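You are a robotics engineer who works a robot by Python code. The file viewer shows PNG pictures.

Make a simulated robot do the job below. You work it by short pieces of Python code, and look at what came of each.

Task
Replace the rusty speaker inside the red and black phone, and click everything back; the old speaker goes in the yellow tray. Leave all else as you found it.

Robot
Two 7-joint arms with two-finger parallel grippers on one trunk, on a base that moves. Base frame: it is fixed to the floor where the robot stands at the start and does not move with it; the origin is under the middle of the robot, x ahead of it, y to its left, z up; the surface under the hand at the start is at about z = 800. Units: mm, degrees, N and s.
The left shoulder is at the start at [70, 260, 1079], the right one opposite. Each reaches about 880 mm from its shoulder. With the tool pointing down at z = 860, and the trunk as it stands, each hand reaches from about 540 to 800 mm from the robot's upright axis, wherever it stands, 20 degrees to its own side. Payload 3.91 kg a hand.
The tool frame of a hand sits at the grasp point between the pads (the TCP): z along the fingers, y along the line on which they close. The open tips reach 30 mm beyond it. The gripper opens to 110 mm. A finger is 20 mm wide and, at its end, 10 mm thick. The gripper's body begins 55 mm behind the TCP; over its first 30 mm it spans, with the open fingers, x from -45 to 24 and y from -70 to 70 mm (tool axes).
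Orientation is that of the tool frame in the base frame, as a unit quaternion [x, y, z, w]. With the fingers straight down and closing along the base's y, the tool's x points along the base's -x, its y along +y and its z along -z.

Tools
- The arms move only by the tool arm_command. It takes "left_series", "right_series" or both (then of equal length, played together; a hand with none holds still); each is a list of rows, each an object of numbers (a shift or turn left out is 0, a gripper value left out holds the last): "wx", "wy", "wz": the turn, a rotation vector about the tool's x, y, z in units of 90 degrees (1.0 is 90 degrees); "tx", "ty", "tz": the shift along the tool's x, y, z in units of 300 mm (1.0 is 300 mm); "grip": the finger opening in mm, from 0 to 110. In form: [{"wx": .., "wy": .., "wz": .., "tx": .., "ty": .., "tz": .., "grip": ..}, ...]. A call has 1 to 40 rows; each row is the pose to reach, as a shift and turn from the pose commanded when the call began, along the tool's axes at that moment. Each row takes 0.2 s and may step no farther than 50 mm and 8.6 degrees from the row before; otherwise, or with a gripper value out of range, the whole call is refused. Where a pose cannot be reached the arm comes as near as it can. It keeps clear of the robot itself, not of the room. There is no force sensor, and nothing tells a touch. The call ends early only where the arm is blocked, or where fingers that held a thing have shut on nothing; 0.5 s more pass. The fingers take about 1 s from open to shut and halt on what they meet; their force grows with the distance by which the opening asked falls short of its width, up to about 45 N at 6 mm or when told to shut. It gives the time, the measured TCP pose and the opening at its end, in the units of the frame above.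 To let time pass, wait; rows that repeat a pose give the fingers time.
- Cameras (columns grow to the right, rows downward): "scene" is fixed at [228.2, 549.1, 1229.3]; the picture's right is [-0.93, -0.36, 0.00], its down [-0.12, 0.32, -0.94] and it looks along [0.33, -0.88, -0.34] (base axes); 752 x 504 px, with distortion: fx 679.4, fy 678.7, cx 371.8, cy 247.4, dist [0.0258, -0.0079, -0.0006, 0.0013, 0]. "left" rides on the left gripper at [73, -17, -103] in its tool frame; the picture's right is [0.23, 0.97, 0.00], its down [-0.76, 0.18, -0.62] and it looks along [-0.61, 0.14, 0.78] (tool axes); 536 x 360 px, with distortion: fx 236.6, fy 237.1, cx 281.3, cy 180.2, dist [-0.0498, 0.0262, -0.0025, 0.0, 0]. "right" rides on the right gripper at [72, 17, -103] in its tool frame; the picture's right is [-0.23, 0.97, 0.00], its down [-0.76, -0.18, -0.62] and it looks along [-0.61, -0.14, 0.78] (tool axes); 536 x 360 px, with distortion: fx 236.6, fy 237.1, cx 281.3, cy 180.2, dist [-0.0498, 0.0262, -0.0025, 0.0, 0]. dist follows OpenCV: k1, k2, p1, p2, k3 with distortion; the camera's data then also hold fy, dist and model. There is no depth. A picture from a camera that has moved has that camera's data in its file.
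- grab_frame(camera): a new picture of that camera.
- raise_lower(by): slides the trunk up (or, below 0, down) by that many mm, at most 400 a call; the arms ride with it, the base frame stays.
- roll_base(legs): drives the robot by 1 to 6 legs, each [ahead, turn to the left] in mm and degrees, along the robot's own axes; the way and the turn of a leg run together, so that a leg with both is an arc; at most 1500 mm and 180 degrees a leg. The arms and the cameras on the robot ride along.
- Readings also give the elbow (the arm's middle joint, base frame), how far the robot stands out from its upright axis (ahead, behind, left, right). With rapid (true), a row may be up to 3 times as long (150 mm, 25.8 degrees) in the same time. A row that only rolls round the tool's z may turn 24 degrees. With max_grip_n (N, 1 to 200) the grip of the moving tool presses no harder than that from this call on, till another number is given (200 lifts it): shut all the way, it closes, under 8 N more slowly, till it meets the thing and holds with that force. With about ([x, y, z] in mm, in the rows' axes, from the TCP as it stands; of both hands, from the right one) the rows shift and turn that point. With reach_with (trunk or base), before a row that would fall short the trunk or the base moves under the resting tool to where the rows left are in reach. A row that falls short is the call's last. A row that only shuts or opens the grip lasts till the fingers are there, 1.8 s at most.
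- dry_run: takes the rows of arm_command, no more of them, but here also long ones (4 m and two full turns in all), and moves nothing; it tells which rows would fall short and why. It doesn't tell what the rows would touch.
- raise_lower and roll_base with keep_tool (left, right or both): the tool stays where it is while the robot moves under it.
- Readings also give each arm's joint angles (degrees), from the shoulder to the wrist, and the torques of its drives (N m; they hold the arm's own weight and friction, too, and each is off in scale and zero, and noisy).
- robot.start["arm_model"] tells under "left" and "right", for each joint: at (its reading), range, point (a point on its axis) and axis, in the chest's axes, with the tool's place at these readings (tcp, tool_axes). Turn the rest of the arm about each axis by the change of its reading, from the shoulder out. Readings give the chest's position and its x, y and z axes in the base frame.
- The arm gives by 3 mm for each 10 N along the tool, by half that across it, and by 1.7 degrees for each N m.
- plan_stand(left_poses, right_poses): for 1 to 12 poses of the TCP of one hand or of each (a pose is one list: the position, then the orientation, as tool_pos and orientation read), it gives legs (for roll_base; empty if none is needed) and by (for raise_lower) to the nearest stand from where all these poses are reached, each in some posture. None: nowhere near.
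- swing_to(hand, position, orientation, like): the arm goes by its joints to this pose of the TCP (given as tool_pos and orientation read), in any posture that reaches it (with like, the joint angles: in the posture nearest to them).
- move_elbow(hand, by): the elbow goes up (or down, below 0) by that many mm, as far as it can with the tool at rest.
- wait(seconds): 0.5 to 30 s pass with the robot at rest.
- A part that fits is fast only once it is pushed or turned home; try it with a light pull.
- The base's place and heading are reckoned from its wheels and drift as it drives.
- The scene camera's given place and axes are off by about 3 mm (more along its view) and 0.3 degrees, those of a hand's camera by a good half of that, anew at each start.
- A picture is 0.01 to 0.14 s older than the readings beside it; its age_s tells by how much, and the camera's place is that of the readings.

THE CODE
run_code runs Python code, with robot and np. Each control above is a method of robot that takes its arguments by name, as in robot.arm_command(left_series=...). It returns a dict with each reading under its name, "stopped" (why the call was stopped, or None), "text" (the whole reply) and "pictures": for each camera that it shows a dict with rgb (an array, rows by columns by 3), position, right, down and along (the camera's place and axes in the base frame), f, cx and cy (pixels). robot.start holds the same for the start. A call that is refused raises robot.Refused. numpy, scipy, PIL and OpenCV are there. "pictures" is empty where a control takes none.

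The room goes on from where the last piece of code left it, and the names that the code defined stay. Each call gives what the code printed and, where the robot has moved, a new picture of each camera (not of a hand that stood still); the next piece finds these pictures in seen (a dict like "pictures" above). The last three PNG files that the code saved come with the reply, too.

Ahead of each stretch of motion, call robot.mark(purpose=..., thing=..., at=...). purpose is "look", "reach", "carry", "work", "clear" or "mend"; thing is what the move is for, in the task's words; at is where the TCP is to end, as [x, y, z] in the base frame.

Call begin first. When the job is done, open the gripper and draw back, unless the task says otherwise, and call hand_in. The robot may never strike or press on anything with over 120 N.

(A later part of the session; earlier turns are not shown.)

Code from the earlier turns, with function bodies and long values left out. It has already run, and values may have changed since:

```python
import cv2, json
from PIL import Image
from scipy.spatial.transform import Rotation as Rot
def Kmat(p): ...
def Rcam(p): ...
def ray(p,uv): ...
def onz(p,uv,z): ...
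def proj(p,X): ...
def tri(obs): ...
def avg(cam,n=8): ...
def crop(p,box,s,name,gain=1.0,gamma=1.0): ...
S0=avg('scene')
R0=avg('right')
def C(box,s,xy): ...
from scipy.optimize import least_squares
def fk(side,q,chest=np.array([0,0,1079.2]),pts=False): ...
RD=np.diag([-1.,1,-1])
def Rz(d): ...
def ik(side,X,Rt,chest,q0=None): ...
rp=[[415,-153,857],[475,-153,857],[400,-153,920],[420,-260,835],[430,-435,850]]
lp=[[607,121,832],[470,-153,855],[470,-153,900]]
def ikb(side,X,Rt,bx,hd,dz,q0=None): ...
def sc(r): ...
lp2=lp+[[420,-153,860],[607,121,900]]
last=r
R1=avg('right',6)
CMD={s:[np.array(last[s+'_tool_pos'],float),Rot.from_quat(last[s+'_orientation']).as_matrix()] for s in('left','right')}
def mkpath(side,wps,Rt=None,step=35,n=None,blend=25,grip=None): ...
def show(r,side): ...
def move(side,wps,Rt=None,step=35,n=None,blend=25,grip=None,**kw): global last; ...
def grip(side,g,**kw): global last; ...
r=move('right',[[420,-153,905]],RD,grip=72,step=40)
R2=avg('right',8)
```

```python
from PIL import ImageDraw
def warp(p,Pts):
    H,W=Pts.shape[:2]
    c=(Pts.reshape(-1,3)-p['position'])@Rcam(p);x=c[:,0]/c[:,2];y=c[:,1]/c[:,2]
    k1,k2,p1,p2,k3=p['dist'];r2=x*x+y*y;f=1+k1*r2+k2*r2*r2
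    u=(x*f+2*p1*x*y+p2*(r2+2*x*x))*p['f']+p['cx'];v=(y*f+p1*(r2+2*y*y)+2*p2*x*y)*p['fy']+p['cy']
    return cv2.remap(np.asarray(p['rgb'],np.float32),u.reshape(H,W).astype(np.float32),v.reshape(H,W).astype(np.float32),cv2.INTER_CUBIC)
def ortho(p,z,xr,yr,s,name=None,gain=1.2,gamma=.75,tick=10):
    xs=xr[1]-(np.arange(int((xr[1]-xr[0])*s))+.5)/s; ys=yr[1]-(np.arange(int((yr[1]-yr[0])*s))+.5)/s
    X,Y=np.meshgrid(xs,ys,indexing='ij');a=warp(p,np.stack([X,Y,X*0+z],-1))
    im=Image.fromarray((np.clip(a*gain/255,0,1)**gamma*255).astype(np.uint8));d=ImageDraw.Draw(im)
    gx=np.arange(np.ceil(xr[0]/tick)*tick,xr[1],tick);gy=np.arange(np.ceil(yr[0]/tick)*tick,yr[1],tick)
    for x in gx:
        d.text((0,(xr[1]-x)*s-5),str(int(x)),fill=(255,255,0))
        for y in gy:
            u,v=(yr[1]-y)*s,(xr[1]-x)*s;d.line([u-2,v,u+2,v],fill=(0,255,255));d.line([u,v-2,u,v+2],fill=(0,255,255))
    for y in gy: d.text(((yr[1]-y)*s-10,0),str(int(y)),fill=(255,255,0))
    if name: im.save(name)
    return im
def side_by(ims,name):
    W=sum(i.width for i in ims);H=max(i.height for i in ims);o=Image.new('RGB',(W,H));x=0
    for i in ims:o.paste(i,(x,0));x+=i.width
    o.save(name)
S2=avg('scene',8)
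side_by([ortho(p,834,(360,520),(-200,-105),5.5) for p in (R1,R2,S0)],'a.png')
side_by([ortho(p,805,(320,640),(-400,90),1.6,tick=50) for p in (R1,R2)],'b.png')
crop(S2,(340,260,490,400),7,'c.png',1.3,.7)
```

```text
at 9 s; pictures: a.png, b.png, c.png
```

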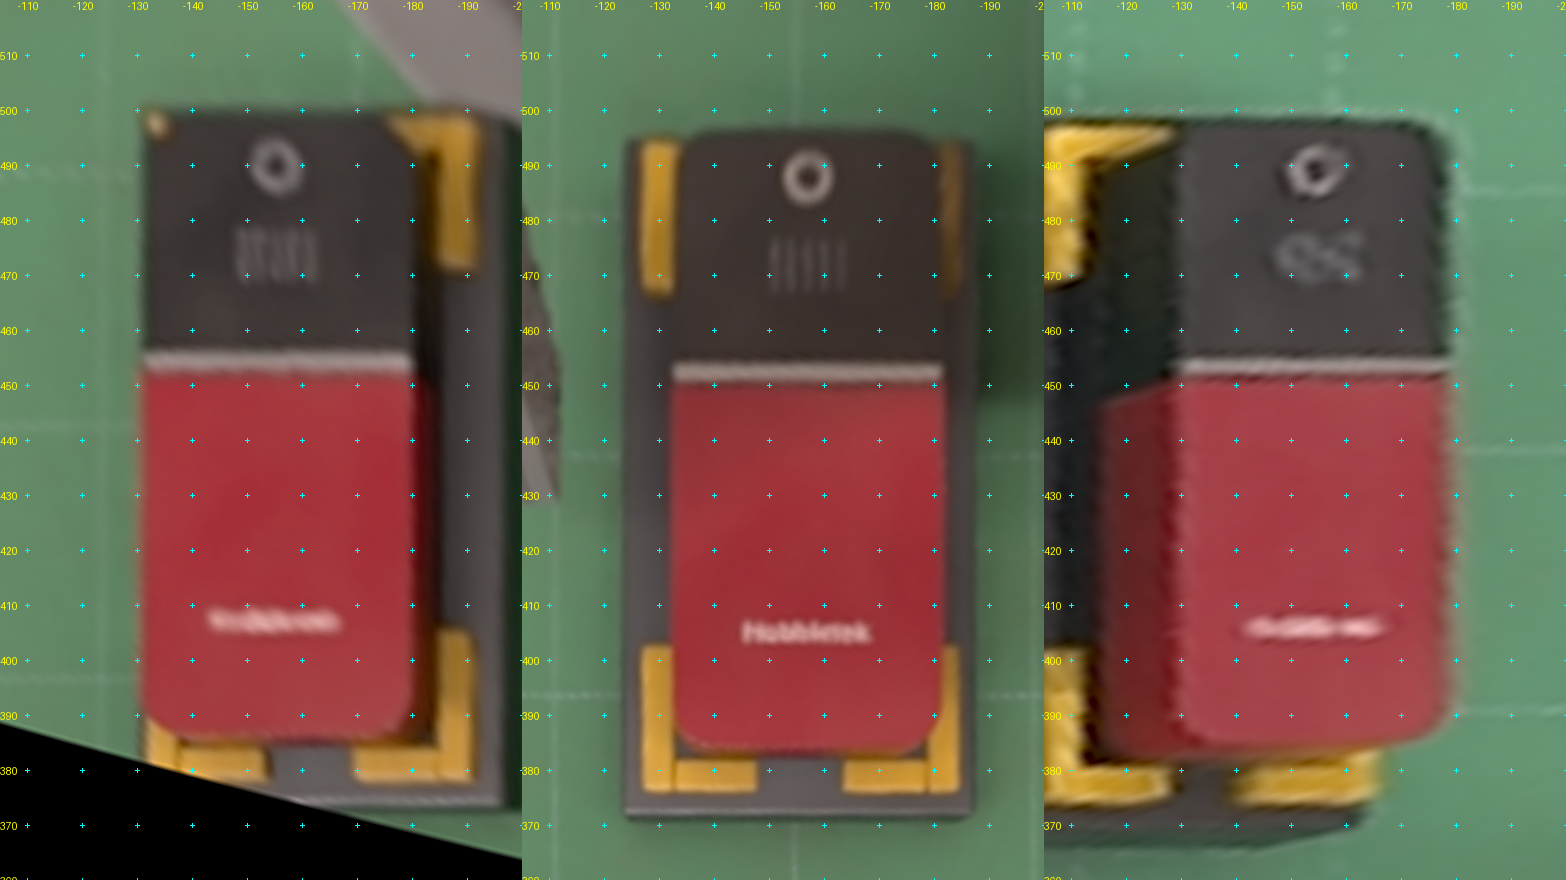

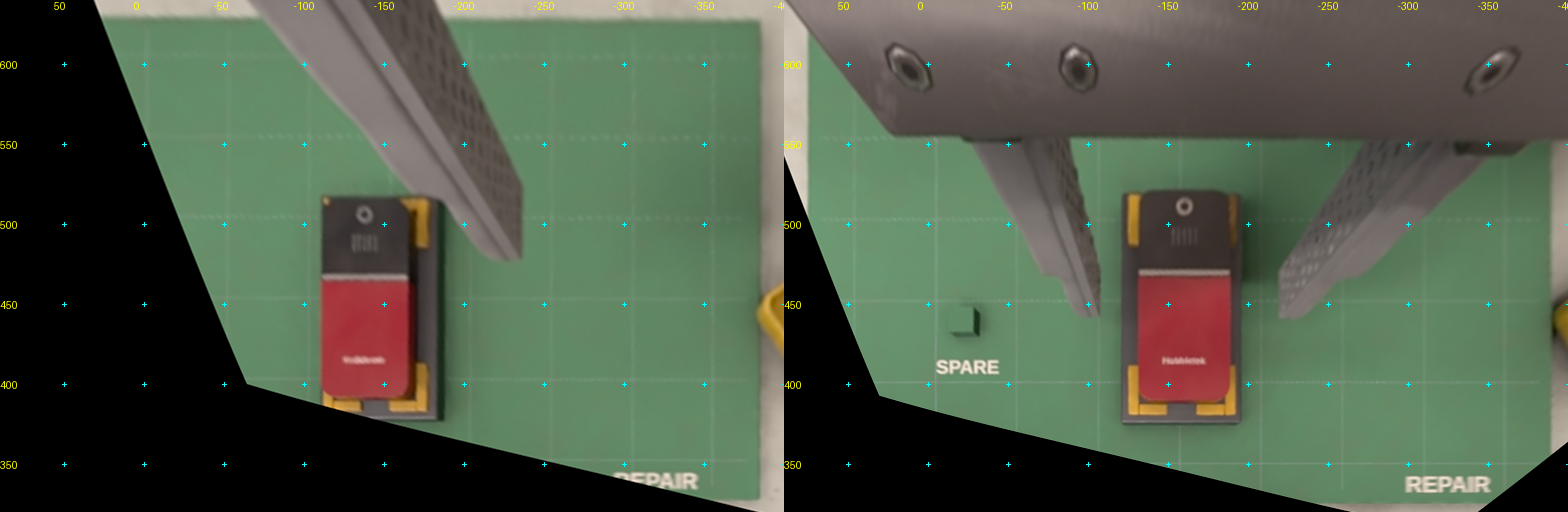

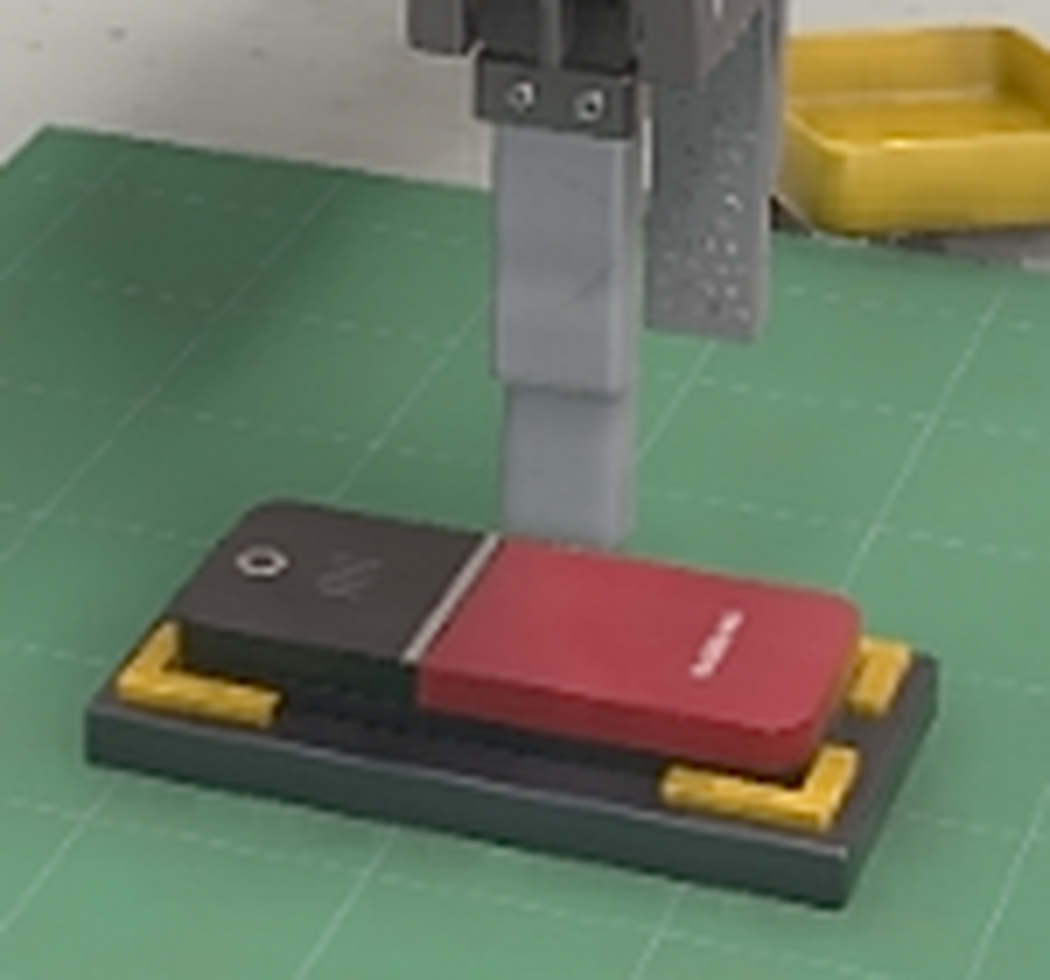

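```python
from scipy.ndimage import gaussian_filter1d
MZ=805.;MX=476.;MY=-152.
def gridpts(p,rng=7,seg=12):
    out=[]
    offs=np.arange(-rng-4,rng+4.01,.25)
    for ax in(0,1):
        lines=MX+np.arange(-125,126,50) if ax==0 else MY+np.arange(-200,201,50)
        mids=(MY+np.arange(-187.5,188,25)) if ax==0 else (MX+np.arange(-112.5,113,25))
        for l in lines:
            for m in mids:
                T,O=np.meshgrid(np.linspace(-8,8,33),offs,indexing='ij')
                Pt=np.stack([l+O,m+T,O*0+MZ],-1) if ax==0 else np.stack([m+T,l+O,O*0+MZ],-1)
                cs=Pt[[0,0,-1,-1],[0,-1,0,-1]]
                if (((cs-p['position'])@Rcam(p))[:,2]<30).any(): continue
                uv=proj(p,cs);H,W=p['rgb'].shape[:2]
                if uv.min()<3 or uv[:,0].max()>W-4 or uv[:,1].max()>H-4: continue
                a=warp(p,Pt)
                if not((a[...,1]>a[...,0]*1.15)&(a[...,1]>a[...,2]*1.08)).all(): continue
                pr=a[...,0].mean(0);pr=gaussian_filter1d(pr,2);pr=pr-np.polyval(np.polyfit(offs,pr,1),offs)
                ok=np.abs(offs)<=rng;i=np.argmax(np.where(ok,pr,-99))
                if pr[i]<2.5 or pr[i]<2.2*pr.std() or abs(offs[i])>=rng: continue
                w=np.clip(pr[i-10:i+11]-pr[i]*.4,0,None);o=(w*offs[i-10:i+11]).sum()/w.sum()
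                X=[l+o,m,MZ] if ax==0 else [m,l+o,MZ]
                out.append((ax,l,proj(p,X)[0]))
    return out
def adj(p,v):
    q=dict(p);Rm=Rot.from_rotvec(np.radians(v[3:6])).as_matrix()@Rcam(p)
    q['position']=np.array(p['position'])+v[:3];q['right'],q['down'],q['along']=Rm.T;return q
def pnp(p,sp=1.0,sig=(3,.4),verbose=True,g=None):
    g=gridpts(p) if g is None else g
    ax=np.array([a for a,l,u in g]);l=np.array([l for a,l,u in g]);c=np.where(ax==0,MX,MY);l=c+(l-c)*sp
    D=np.array([ray(p,u)[1] for a,_,u in g]);o=np.array(p['position'])
    def res(v):
        d=Rot.from_rotvec(np.radians(v[3:6])).apply(D);oo=o+v[:3];t=(MZ-oo[2])/d[:,2];X=oo+d*t[:,None]
        return (X[np.arange(len(l)),ax]-l)/t*p['f']
    s=least_squares(lambda v:np.r_[res(v)/.15,v[:3]/sig[0],v[3:]/sig[1]],np.zeros(6),loss='soft_l1')
    if verbose: print(len(g),'corr',np.round(s.x,2).tolist(),'med px',np.round(np.median(np.abs(res(s.x))),3),'sd',np.round(np.sqrt(np.diag(np.linalg.inv(s.jac.T@s.jac))),2).tolist())
    return adj(p,s.x)
for sp in (1.0,):
    S0c,R0c,R1c,R2c=[pnp(p,sp) for p in(S0,R0,R1,R2)]
side_by([ortho(p,834,(360,520),(-200,-105),5.5) for p in (R1c,R2c,S0c)],'a.png')
```

```text
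115 corr [3.88, -0.89, -3.45, 0.08, 0.1, -0.22] med px 0.074 sd [0.3, 0.26, 0.36, 0.03, 0.02, 0.02]
77 corr [1.44, 3.22, -3.75, -0.17, -0.14, -0.24] med px 0.081 sd [0.41, 0.34, 0.43, 0.05, 0.08, 0.03]
70 corr [-1.59, 4.24, -2.84, -0.19, -0.11, 0.1] med px 0.089 sd [0.52, 0.36, 0.54, 0.05, 0.1, 0.03]
44 corr [0.85, 5.07, -3.14, -0.02, 0.04, 0.02] med px 0.054 sd [0.33, 0.2, 0.25, 0.04, 0.1, 0.02]
at 9 s; pictures: a.png
```

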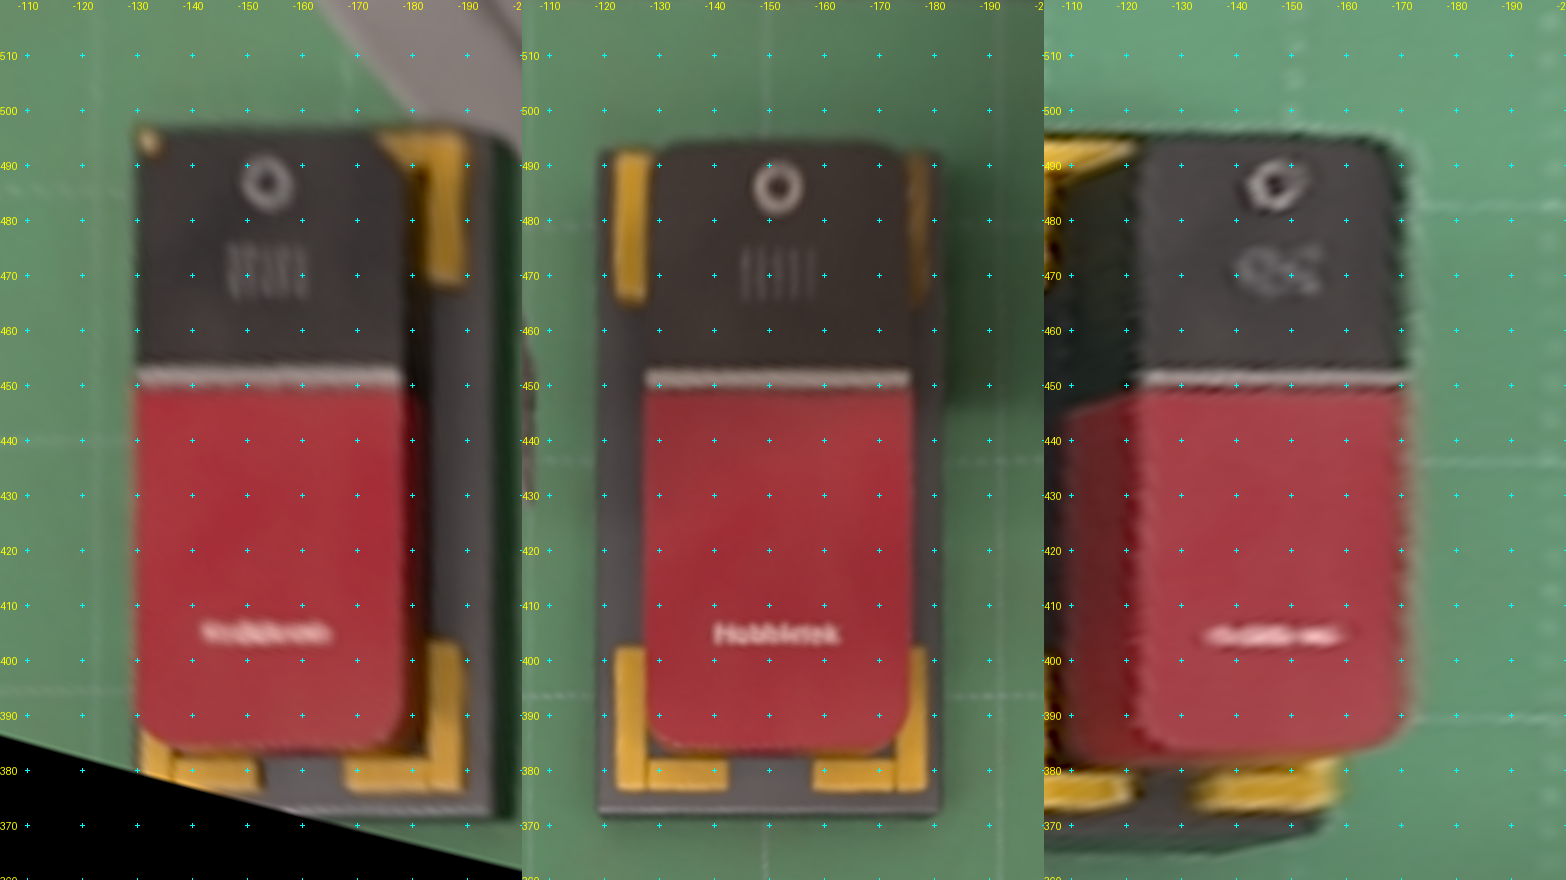

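```python
def over(p,box,s,segs,name=None,gain=1.3,gamma=.7):
    im=crop(p,box,s,'tmp.jpg',gain,gamma);d=ImageDraw.Draw(im)
    for pts,col in segs:
        uv=(proj(p,pts)+.5-np.array(box[:2]))*s
        d.line([tuple(x) for x in uv],fill=col,width=1)
    if name: im.save(name)
    return im
def fingers(r,side,off=(0,0,0),gap=None,L=25):
    p=np.array(r[side+'_tool_pos'])+off;Rm=Rot.from_quat(r[side+'_orientation']).as_matrix();g=(r[side+'_finger_gap'] if gap is None else gap)/2
    segs=[]
    for sg in(1,-1):
        loop=np.array([[10,g,30-L],[10,g,30],[-10,g,30],[-10,g,30-L],[-10,g,30],[-10,g+10,30],[10,g+10,30],[10,g,30]])*[1,sg,1]
        segs.append((p+loop@Rm.T,(0,255,255)))
    return segs
r2=last
off=np.array([0.85,5.07,-3.14])
over(S2,(400,285,465,350),14,fingers(r2,'right',off),None)
S2c=dict(S0c,rgb=S2['rgb'])
over(S2c,(400,285,465,350),14,fingers(r2,'right',off),'a.png')
side_by([over(R2c,(185,125,245,195),12,fingers(r2,'right',off)),over(R2c,(325,100,385,170),12,fingers(r2,'right',off))],'b.png')
```

```text
at 9 s; pictures: a.png, b.png
```

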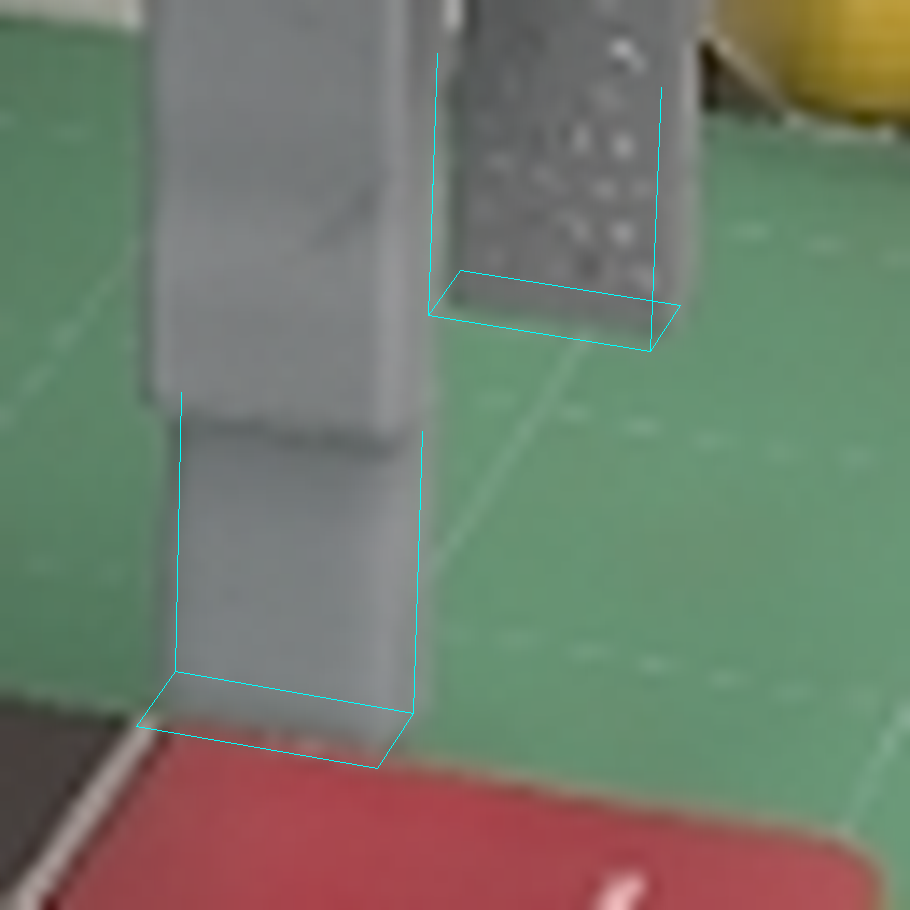

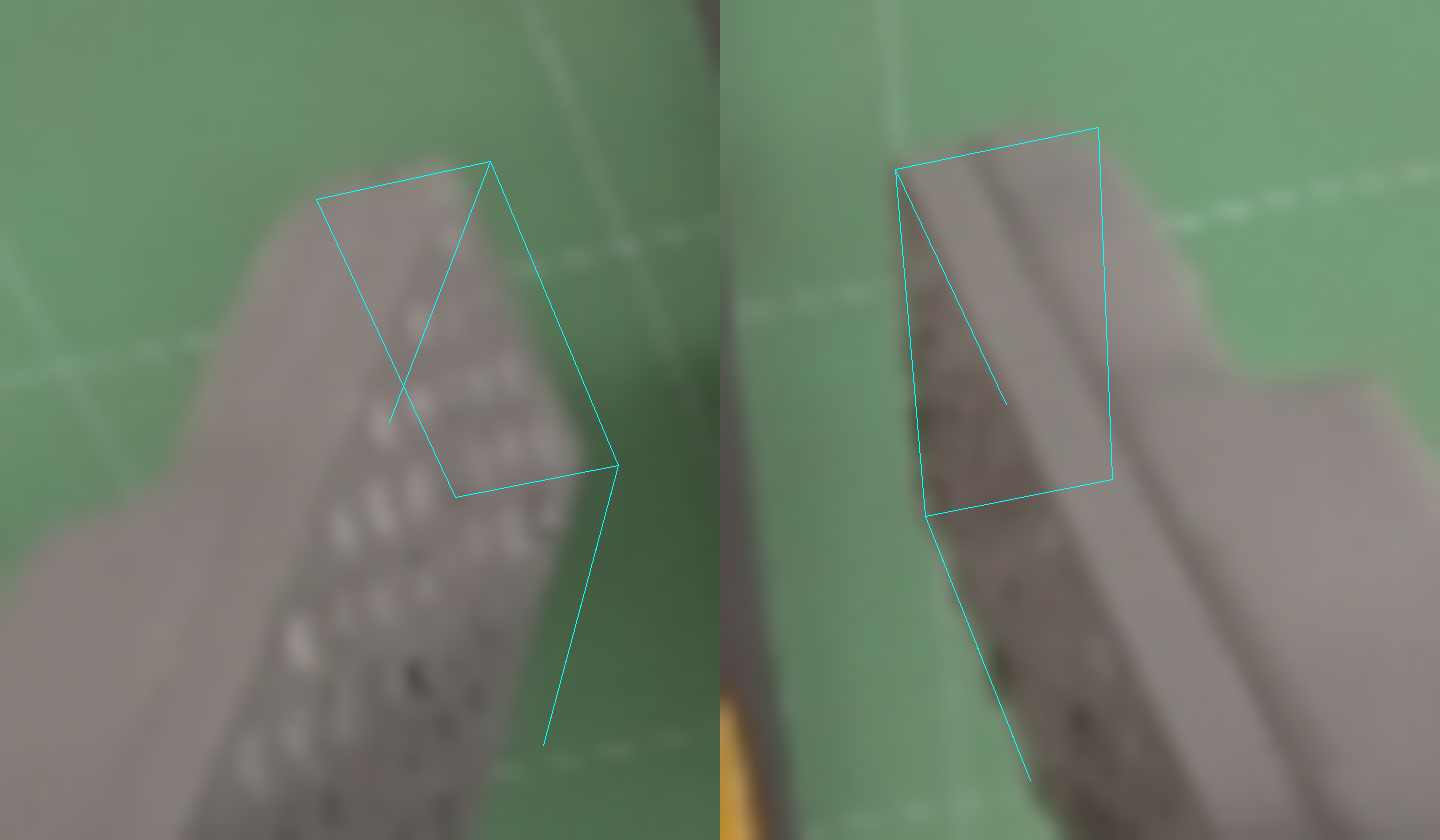

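```python
obs=[(S2c,C((400,285),14,(447,308)),(-10,-1)),(S2c,C((400,285),14,(665,342)),(10,-1)),
     (R2c,C((185,125),12,(452,155)),(10,-1)),(R2c,C((185,125),12,(585,455)),(-10,-1)),
     (R2c,C((325,100),12,(173,158)),(10,1)),(R2c,C((325,100),12,(205,512)),(-10,1))]
pT=np.array(r2['right_tool_pos']);RT=Rot.from_quat(r2['right_orientation']).as_matrix()
def f(v): return np.concatenate([proj(p,pT+v[:3]+RT@[x,sg*v[3]/2,30])[0]-uv for p,uv,(x,sg) in obs])
s=least_squares(f,[0,5,-3,72]);print(np.round(s.x,2).tolist(),np.round(s.fun,2).tolist())
s2=least_squares(lambda v:f(np.r_[v,72.1]),[0,5,-3]);print(np.round(s2.x,2).tolist(),np.round(s2.fun,2).tolist())
print('cam in tool',RT.T@(R2c['position']-pT-s.x[:3]),RT.T@(R2['position']-pT))
def sidev(p,y,xr,zr,s,name=None,gain=1.5,gamma=.6,tick=5):
    xs=xr[1]-(np.arange(int((xr[1]-xr[0])*s))+.5)/s; zs=zr[1]-(np.arange(int((zr[1]-zr[0])*s))+.5)/s
    Z,X=np.meshgrid(zs,xs,indexing='ij');a=warp(p,np.stack([X,X*0+y,Z],-1))
    im=Image.fromarray((np.clip(a*gain/255,0,1)**gamma*255).astype(np.uint8));d=ImageDraw.Draw(im)
    for z in np.arange(np.ceil(zr[0]/tick)*tick,zr[1],tick):
        d.text((0,(zr[1]-z)*s-5),str(int(z)),fill=(255,255,0))
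        for x in np.arange(np.ceil(xr[0]/10)*10,xr[1],10):
            u,v=(xr[1]-x)*s,(zr[1]-z)*s;d.line([u-2,v,u+2,v],fill=(0,255,255));d.line([u,v-2,u,v+2],fill=(0,255,255));d.text((u-8,0),str(int(x)),fill=(255,255,0))
    if name: im.save(name)
    return im
sidev(S0c,-127.5,(360,520),(800,860),9,'a.png')
ortho(R2c,831.3,(365,510),(-195,-110),7,'b.png',1.5,.6)
```

```text
[-0.04, 4.2, -2.82, 73.66] [-0.22, -0.12, 0.06, -0.01, 0.16, 0.14, -0.03, 0.55, -0.0, -0.17, -0.15, -0.58]
[-0.75, 4.48, -1.5] [0.13, -0.67, 0.45, -0.56, 0.88, -0.17, 0.74, 0.52, -0.54, -0.22, -0.62, -0.35]
cam in tool [  71.6   16.3 -104.4] [  72.5   15.4 -104.7]
at 9 s; pictures: a.png, b.png
```

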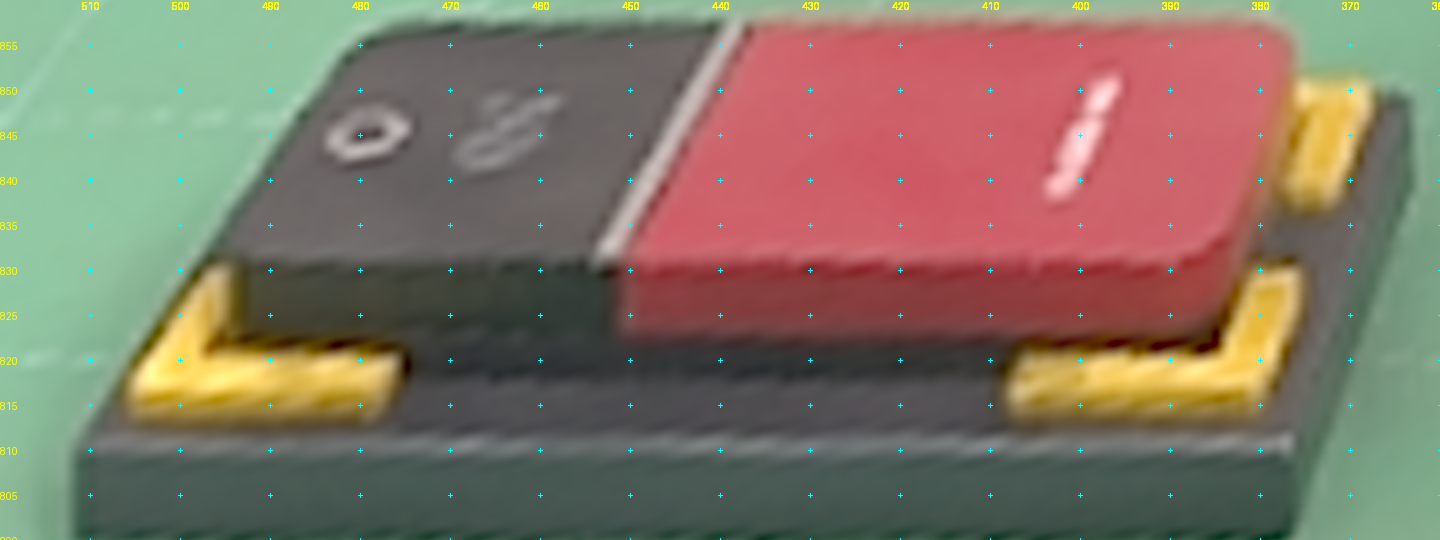

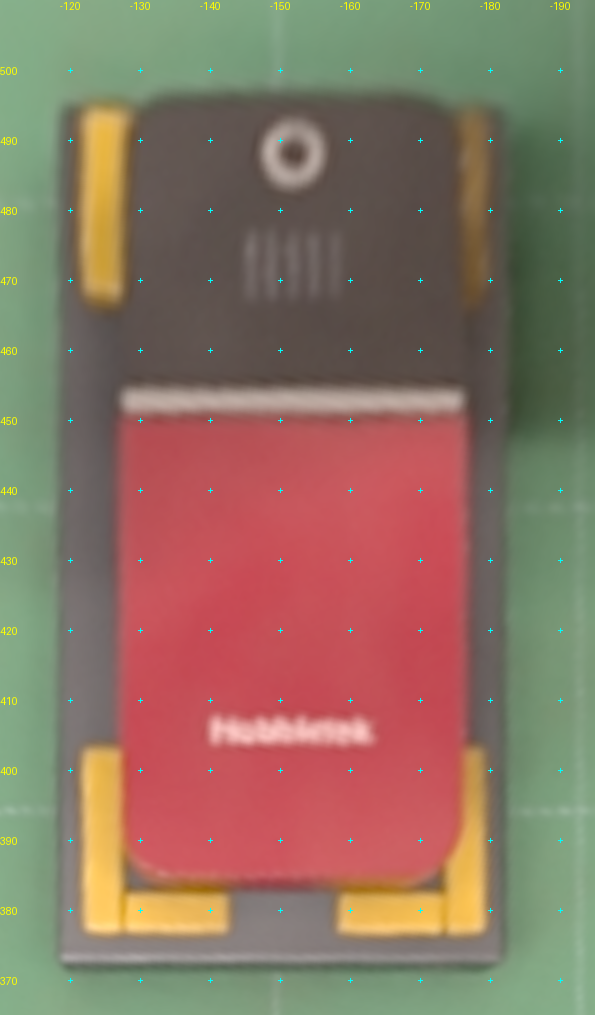

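```python
CAMT={'right':RT.T@(R2c['position']-pT-s.x[:3])}
CAMR={'right':RT.T@Rcam(R2c)}
def tcpM(pc,side):
    Rm=Rcam(pc)@CAMR[side].T; X=pc['position']-Rm@CAMT[side]
    return X,Rm
OFF={'right':np.array([0.85,5.07,-3.14,0,0,0])}
def look(side,n=6):
    p=avg(side,n);p=adj(p,OFF[side]);pc=pnp(p,sig=(1.5,.15));X,Rm=tcpM(pc,side)
    print('  TCP in mat frame',np.round(X,2).tolist(),'rot',np.round(np.degrees(Rot.from_matrix(Rm@RD.T).as_rotvec()),2).tolist(),'M-reading',np.round(X-last[side+'_tool_pos'],2).tolist())
    pc['tcp']=X;pc['Rt']=Rm;pc['read']=last
    return pc
def scene(n=6): return dict(S0c,rgb=avg('scene',n)['rgb'])
robot.mark(purpose='reach',thing='back cover of the phone',at=[439,-156,857])
r=move('right',[[438.8,-155.7,878],[438.8,-155.7,858]],Rz(0.3)@RD,step=16,blend=12)
R3=look('right');S3=scene()
side_by([ortho(R3,831.3,(365,510),(-215,-90),5.5),crop(S3,(345,300,485,400),6,'tmp.jpg',1.3,.7)],'a.png')
sidev(S3,R3['tcp'][1]+46.5,(400,480),(800,860),9,'b.png')
```

```text
right t 10.5 pos [439.7, -156.8, 856.6] cmd [ 438.8 -155.7  858. ] roterr [-0.11, 0.11, 0.04] gap 72.1 stopped None
   q [78.9, 1.0, -118.2, 71.7, -59.8, -2.0, 150.7] tau [23.23, -1.32, 7.38, -1.69, 0.24, -0.05, 0.14]
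43 corr [-1.37, -2.1, 1.19, -0.13, -0.12, -0.03] med px 0.051 sd [0.15, 0.14, 0.11, 0.03, 0.05, 0.02]
  TCP in mat frame [438.91, -153.33, 854.39] rot [-0.06, -0.19, 0.15] M-reading [-0.79, 3.47, -2.21]
at 11 s; pictures: scene, right, a.png, b.png
```

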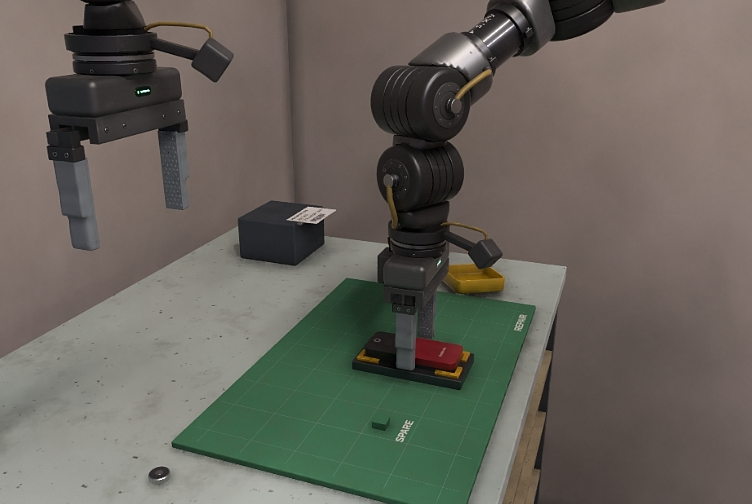

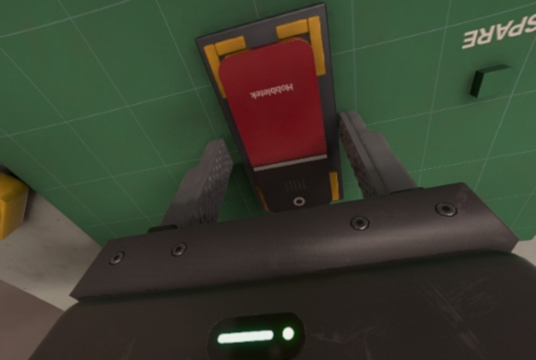

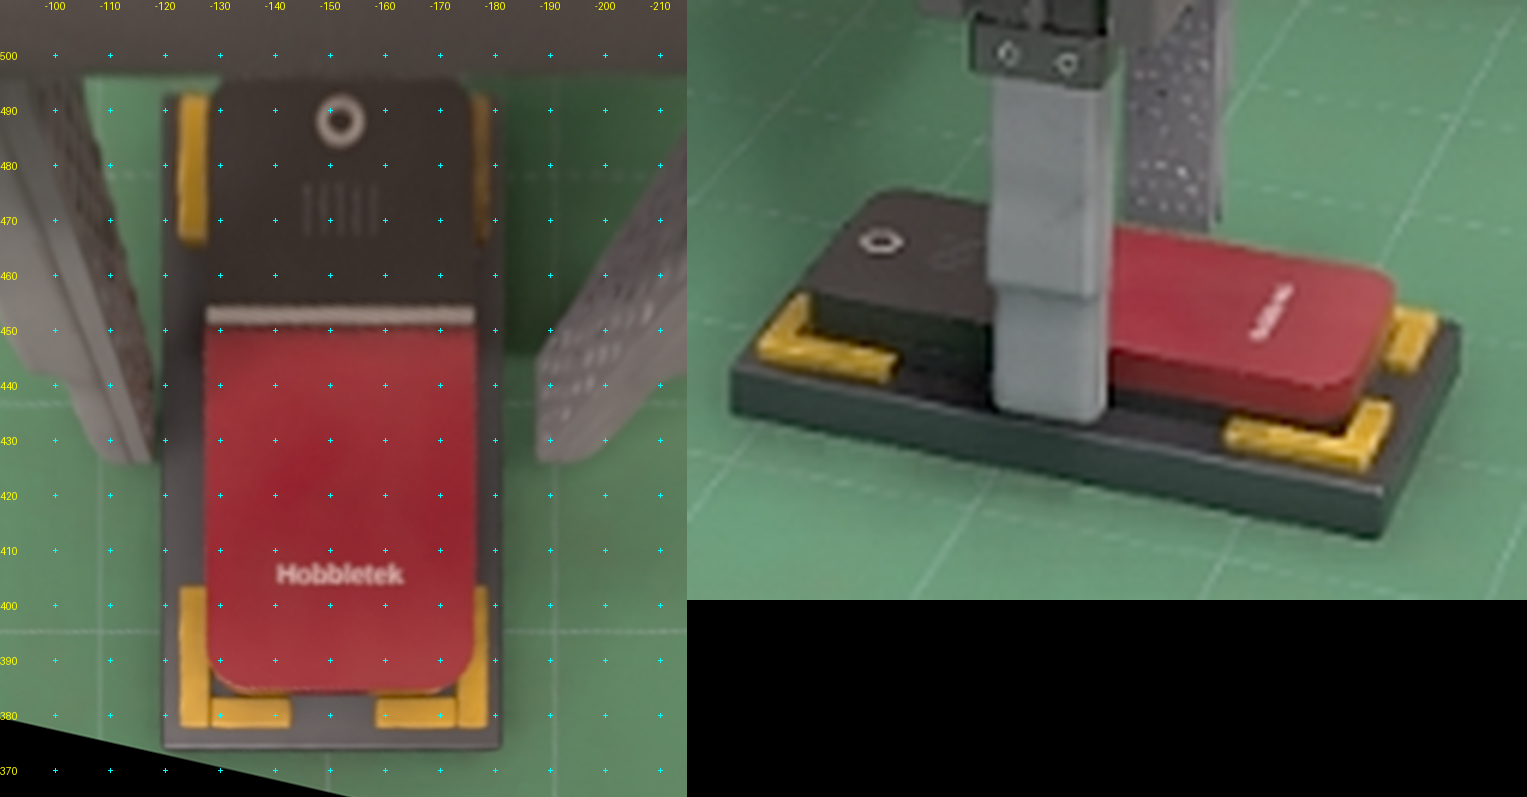

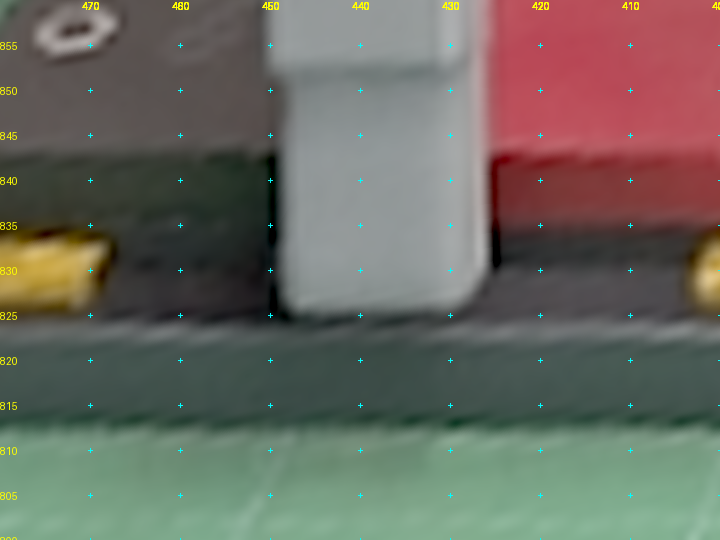

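```python
OFF['right']=np.array([-0.5,3.0,-2,-.1,-.1,0])
r=move('right',[CMD['right'][0]+[0,1.5,0]],n=1,grip=58)
r=grip('right',0,max_grip_n=25)
R4=look('right');S4=scene()
side_by([ortho(R4,831.3,(365,510),(-215,-90),5.5),crop(S4,(345,300,485,400),6,'tmp.jpg',1.3,.7)],'a.png')
COV_CMD=[CMD['right'][0].copy(),CMD['right'][1].copy()]
```

```text
right t 11.2 pos [439.1, -154.8, 856.3] cmd [ 438.8 -154.2  858. ] roterr [-0.11, 0.11, 0.04] gap 58.0 stopped None
   q [78.8, 0.9, -118.2, 71.6, -59.8, -2.0, 150.8] tau [23.43, -0.46, 7.41, -1.07, 0.17, -0.15, 0.2]
right t 12.4 pos [440.7, -154.7, 858.5] cmd [ 438.8 -154.2  858. ] roterr [-0.12, 0.23, 0.04] gap 48.5 stopped None
   q [78.9, 0.7, -118.1, 71.5, -60.1, -1.9, 150.8] tau [22.73, -0.98, 7.85, -2.06, 0.27, -0.19, 0.17]
47 corr [0.05, 1.79, -1.02, -0.04, -0.07, -0.02] med px 0.058 sd [0.15, 0.17, 0.11, 0.03, 0.05, 0.02]
  TCP in mat frame [439.05, -151.42, 854.15] rot [-0.11, -0.12, 0.14] M-reading [-1.65, 3.28, -4.35]
at 12 s; pictures: scene, right, a.png
```

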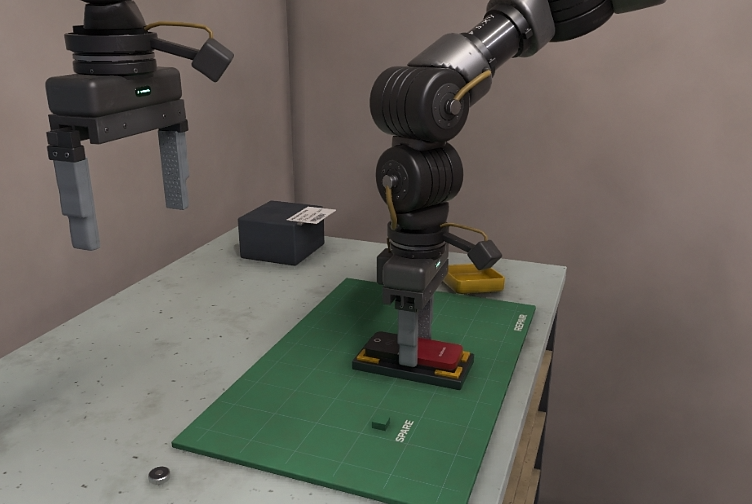

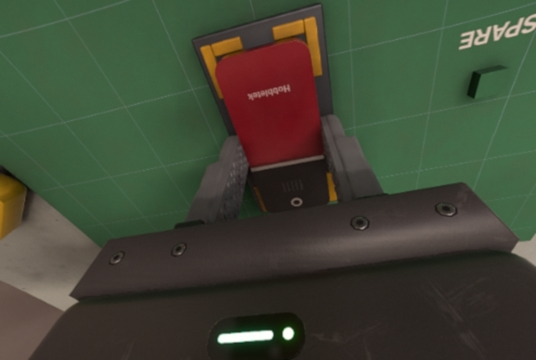

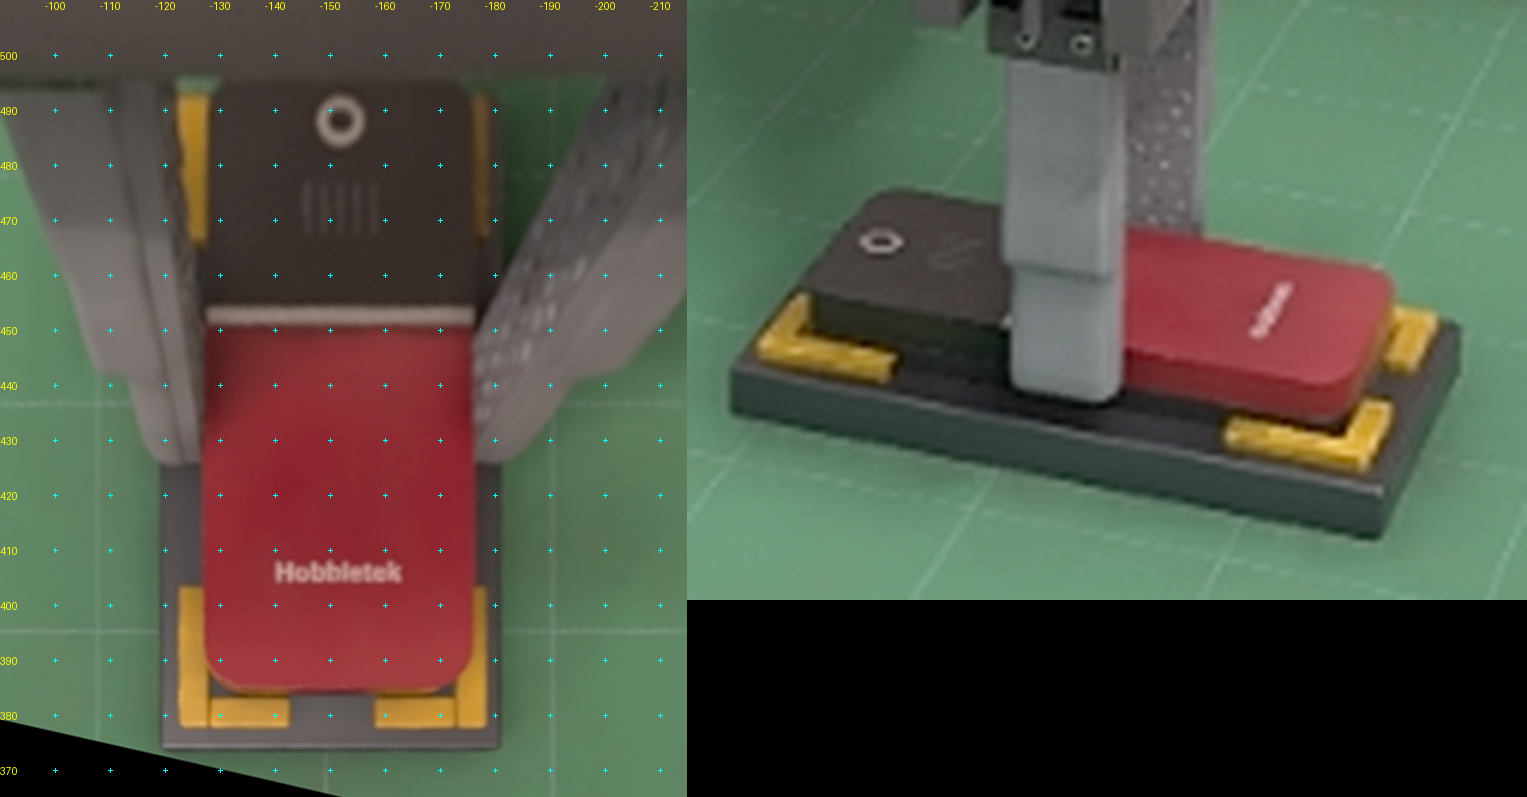

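```python
robot.mark(purpose='work',thing='back cover of the phone',at=[439,-154,872])
r=move('right',[CMD['right'][0]+[0,0,14]],n=5)
R5=look('right');S5=scene()
side_by([ortho(R5,831.3+R5['tcp'][2]-R4['tcp'][2],(365,510),(-215,-90),5.5),crop(S5,(345,300,485,400),6,'tmp.jpg',1.3,.7)],'a.png')
```

```text
right t 13.9 pos [438.9, -154.8, 870.9] cmd [ 438.8 -154.2  872. ] roterr [-0.23, 0.23, 0.04] gap 48.5 stopped None
   q [80.2, 1.5, -117.0, 73.7, -61.5, -2.0, 151.9] tau [22.81, -0.95, 7.44, -1.81, 0.23, 0.04, 0.12]
53 corr [0.79, 1.66, -0.38, -0.02, -0.04, -0.05] med px 0.058 sd [0.15, 0.14, 0.1, 0.03, 0.05, 0.02]
  TCP in mat frame [438.37, -151.42, 868.13] rot [-0.18, -0.06, 0.11] M-reading [-0.53, 3.38, -2.77]
at 14 s; pictures: scene, right, a.png
```

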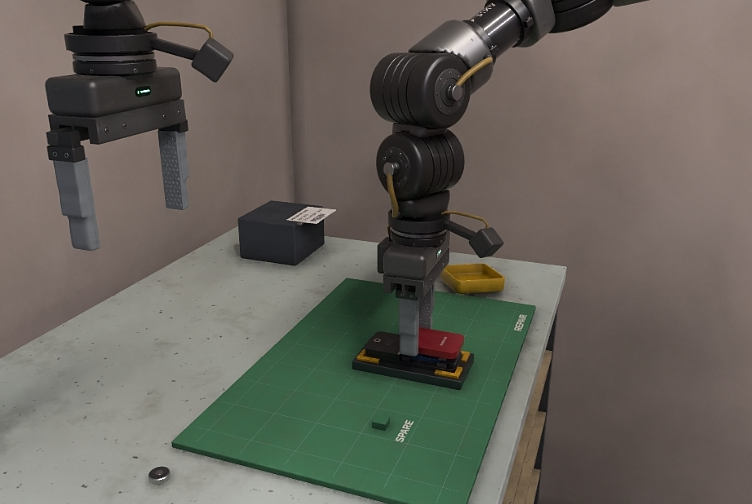

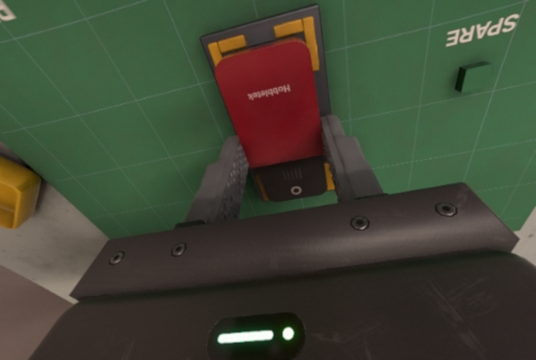

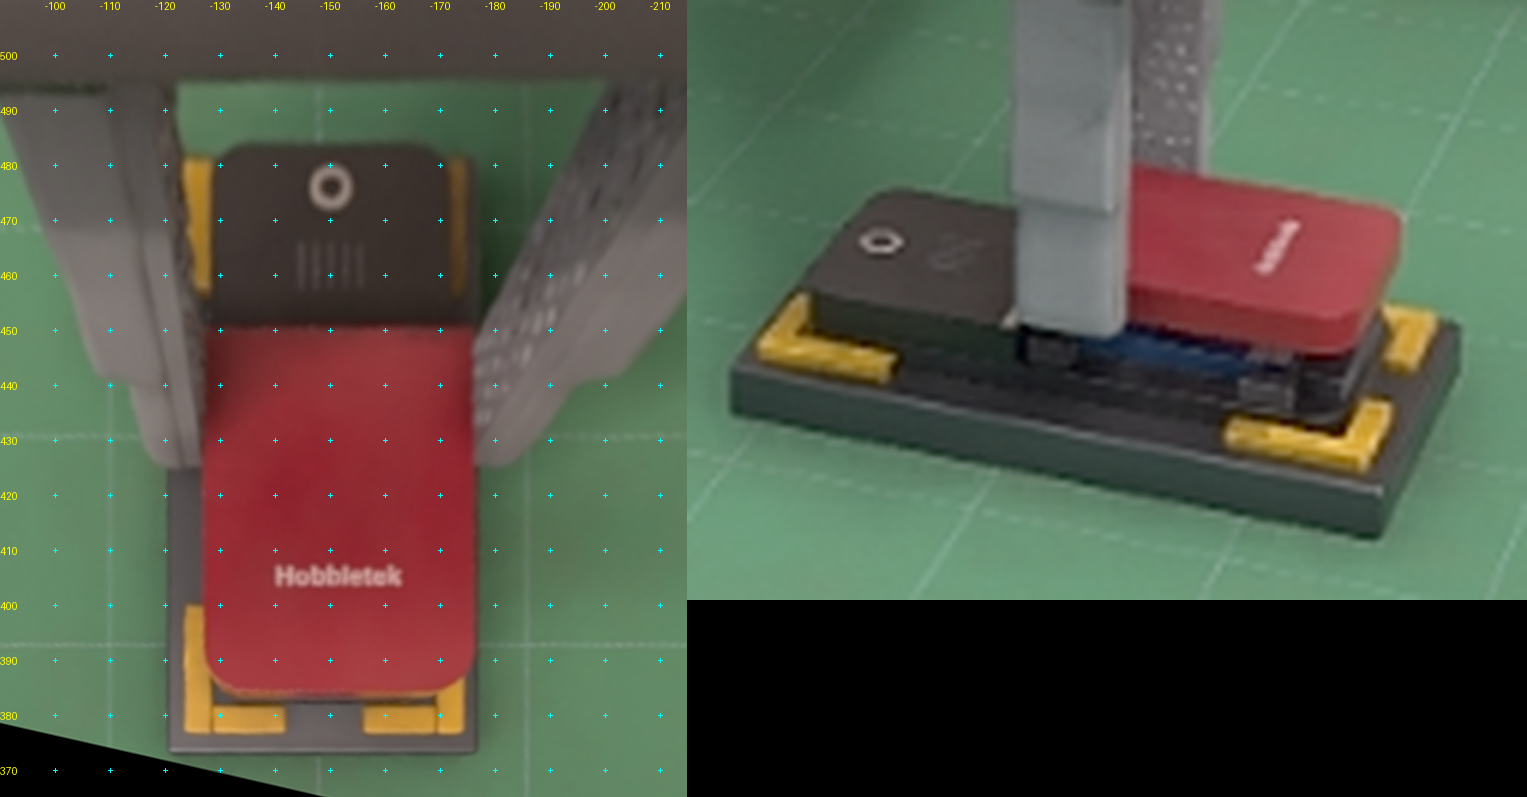

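```python
OFF['right']=np.array([0.2,4.6,-2.5,-.1,-.14,-.03])
robot.mark(purpose='carry',thing='red back cover',at=[439,-250,843])
r=move('right',[[438.8,-160,886],[438.8,-250,880],[438.8,-250,843]],step=28,blend=22)
R6=look('right');S6=scene()
side_by([ortho(R6,827,(365,510),(-200,-105),6.5,gain=1.6,gamma=.6),ortho(S6,827,(365,510),(-200,-105),6.5,gain=1.6,gamma=.6)],'a.png')
crop(S6,(345,290,495,400),9,'b.png',1.6,.6)
```

```text
right t 15.7 pos [440.2, -251.2, 842.6] cmd [ 438.8 -250.   843. ] roterr [-0.23, 0.23, 0.04] gap 48.5 stopped None
   q [77.8, 11.9, -118.2, 72.8, -57.7, -2.8, 140.9] tau [23.18, 0.85, 7.21, -0.76, 0.23, -0.13, 0.16]
15 corr [-0.34, -0.92, 0.07, 0.06, 0.09, 0.07] med px 0.084 sd [0.34, 0.24, 0.17, 0.07, 0.11, 0.07]
  TCP in mat frame [439.47, -247.57, 839.87] rot [-0.25, 0.04, 0.15] M-reading [-0.73, 3.63, -2.73]
at 16 s; pictures: scene, right, a.png, b.png
```

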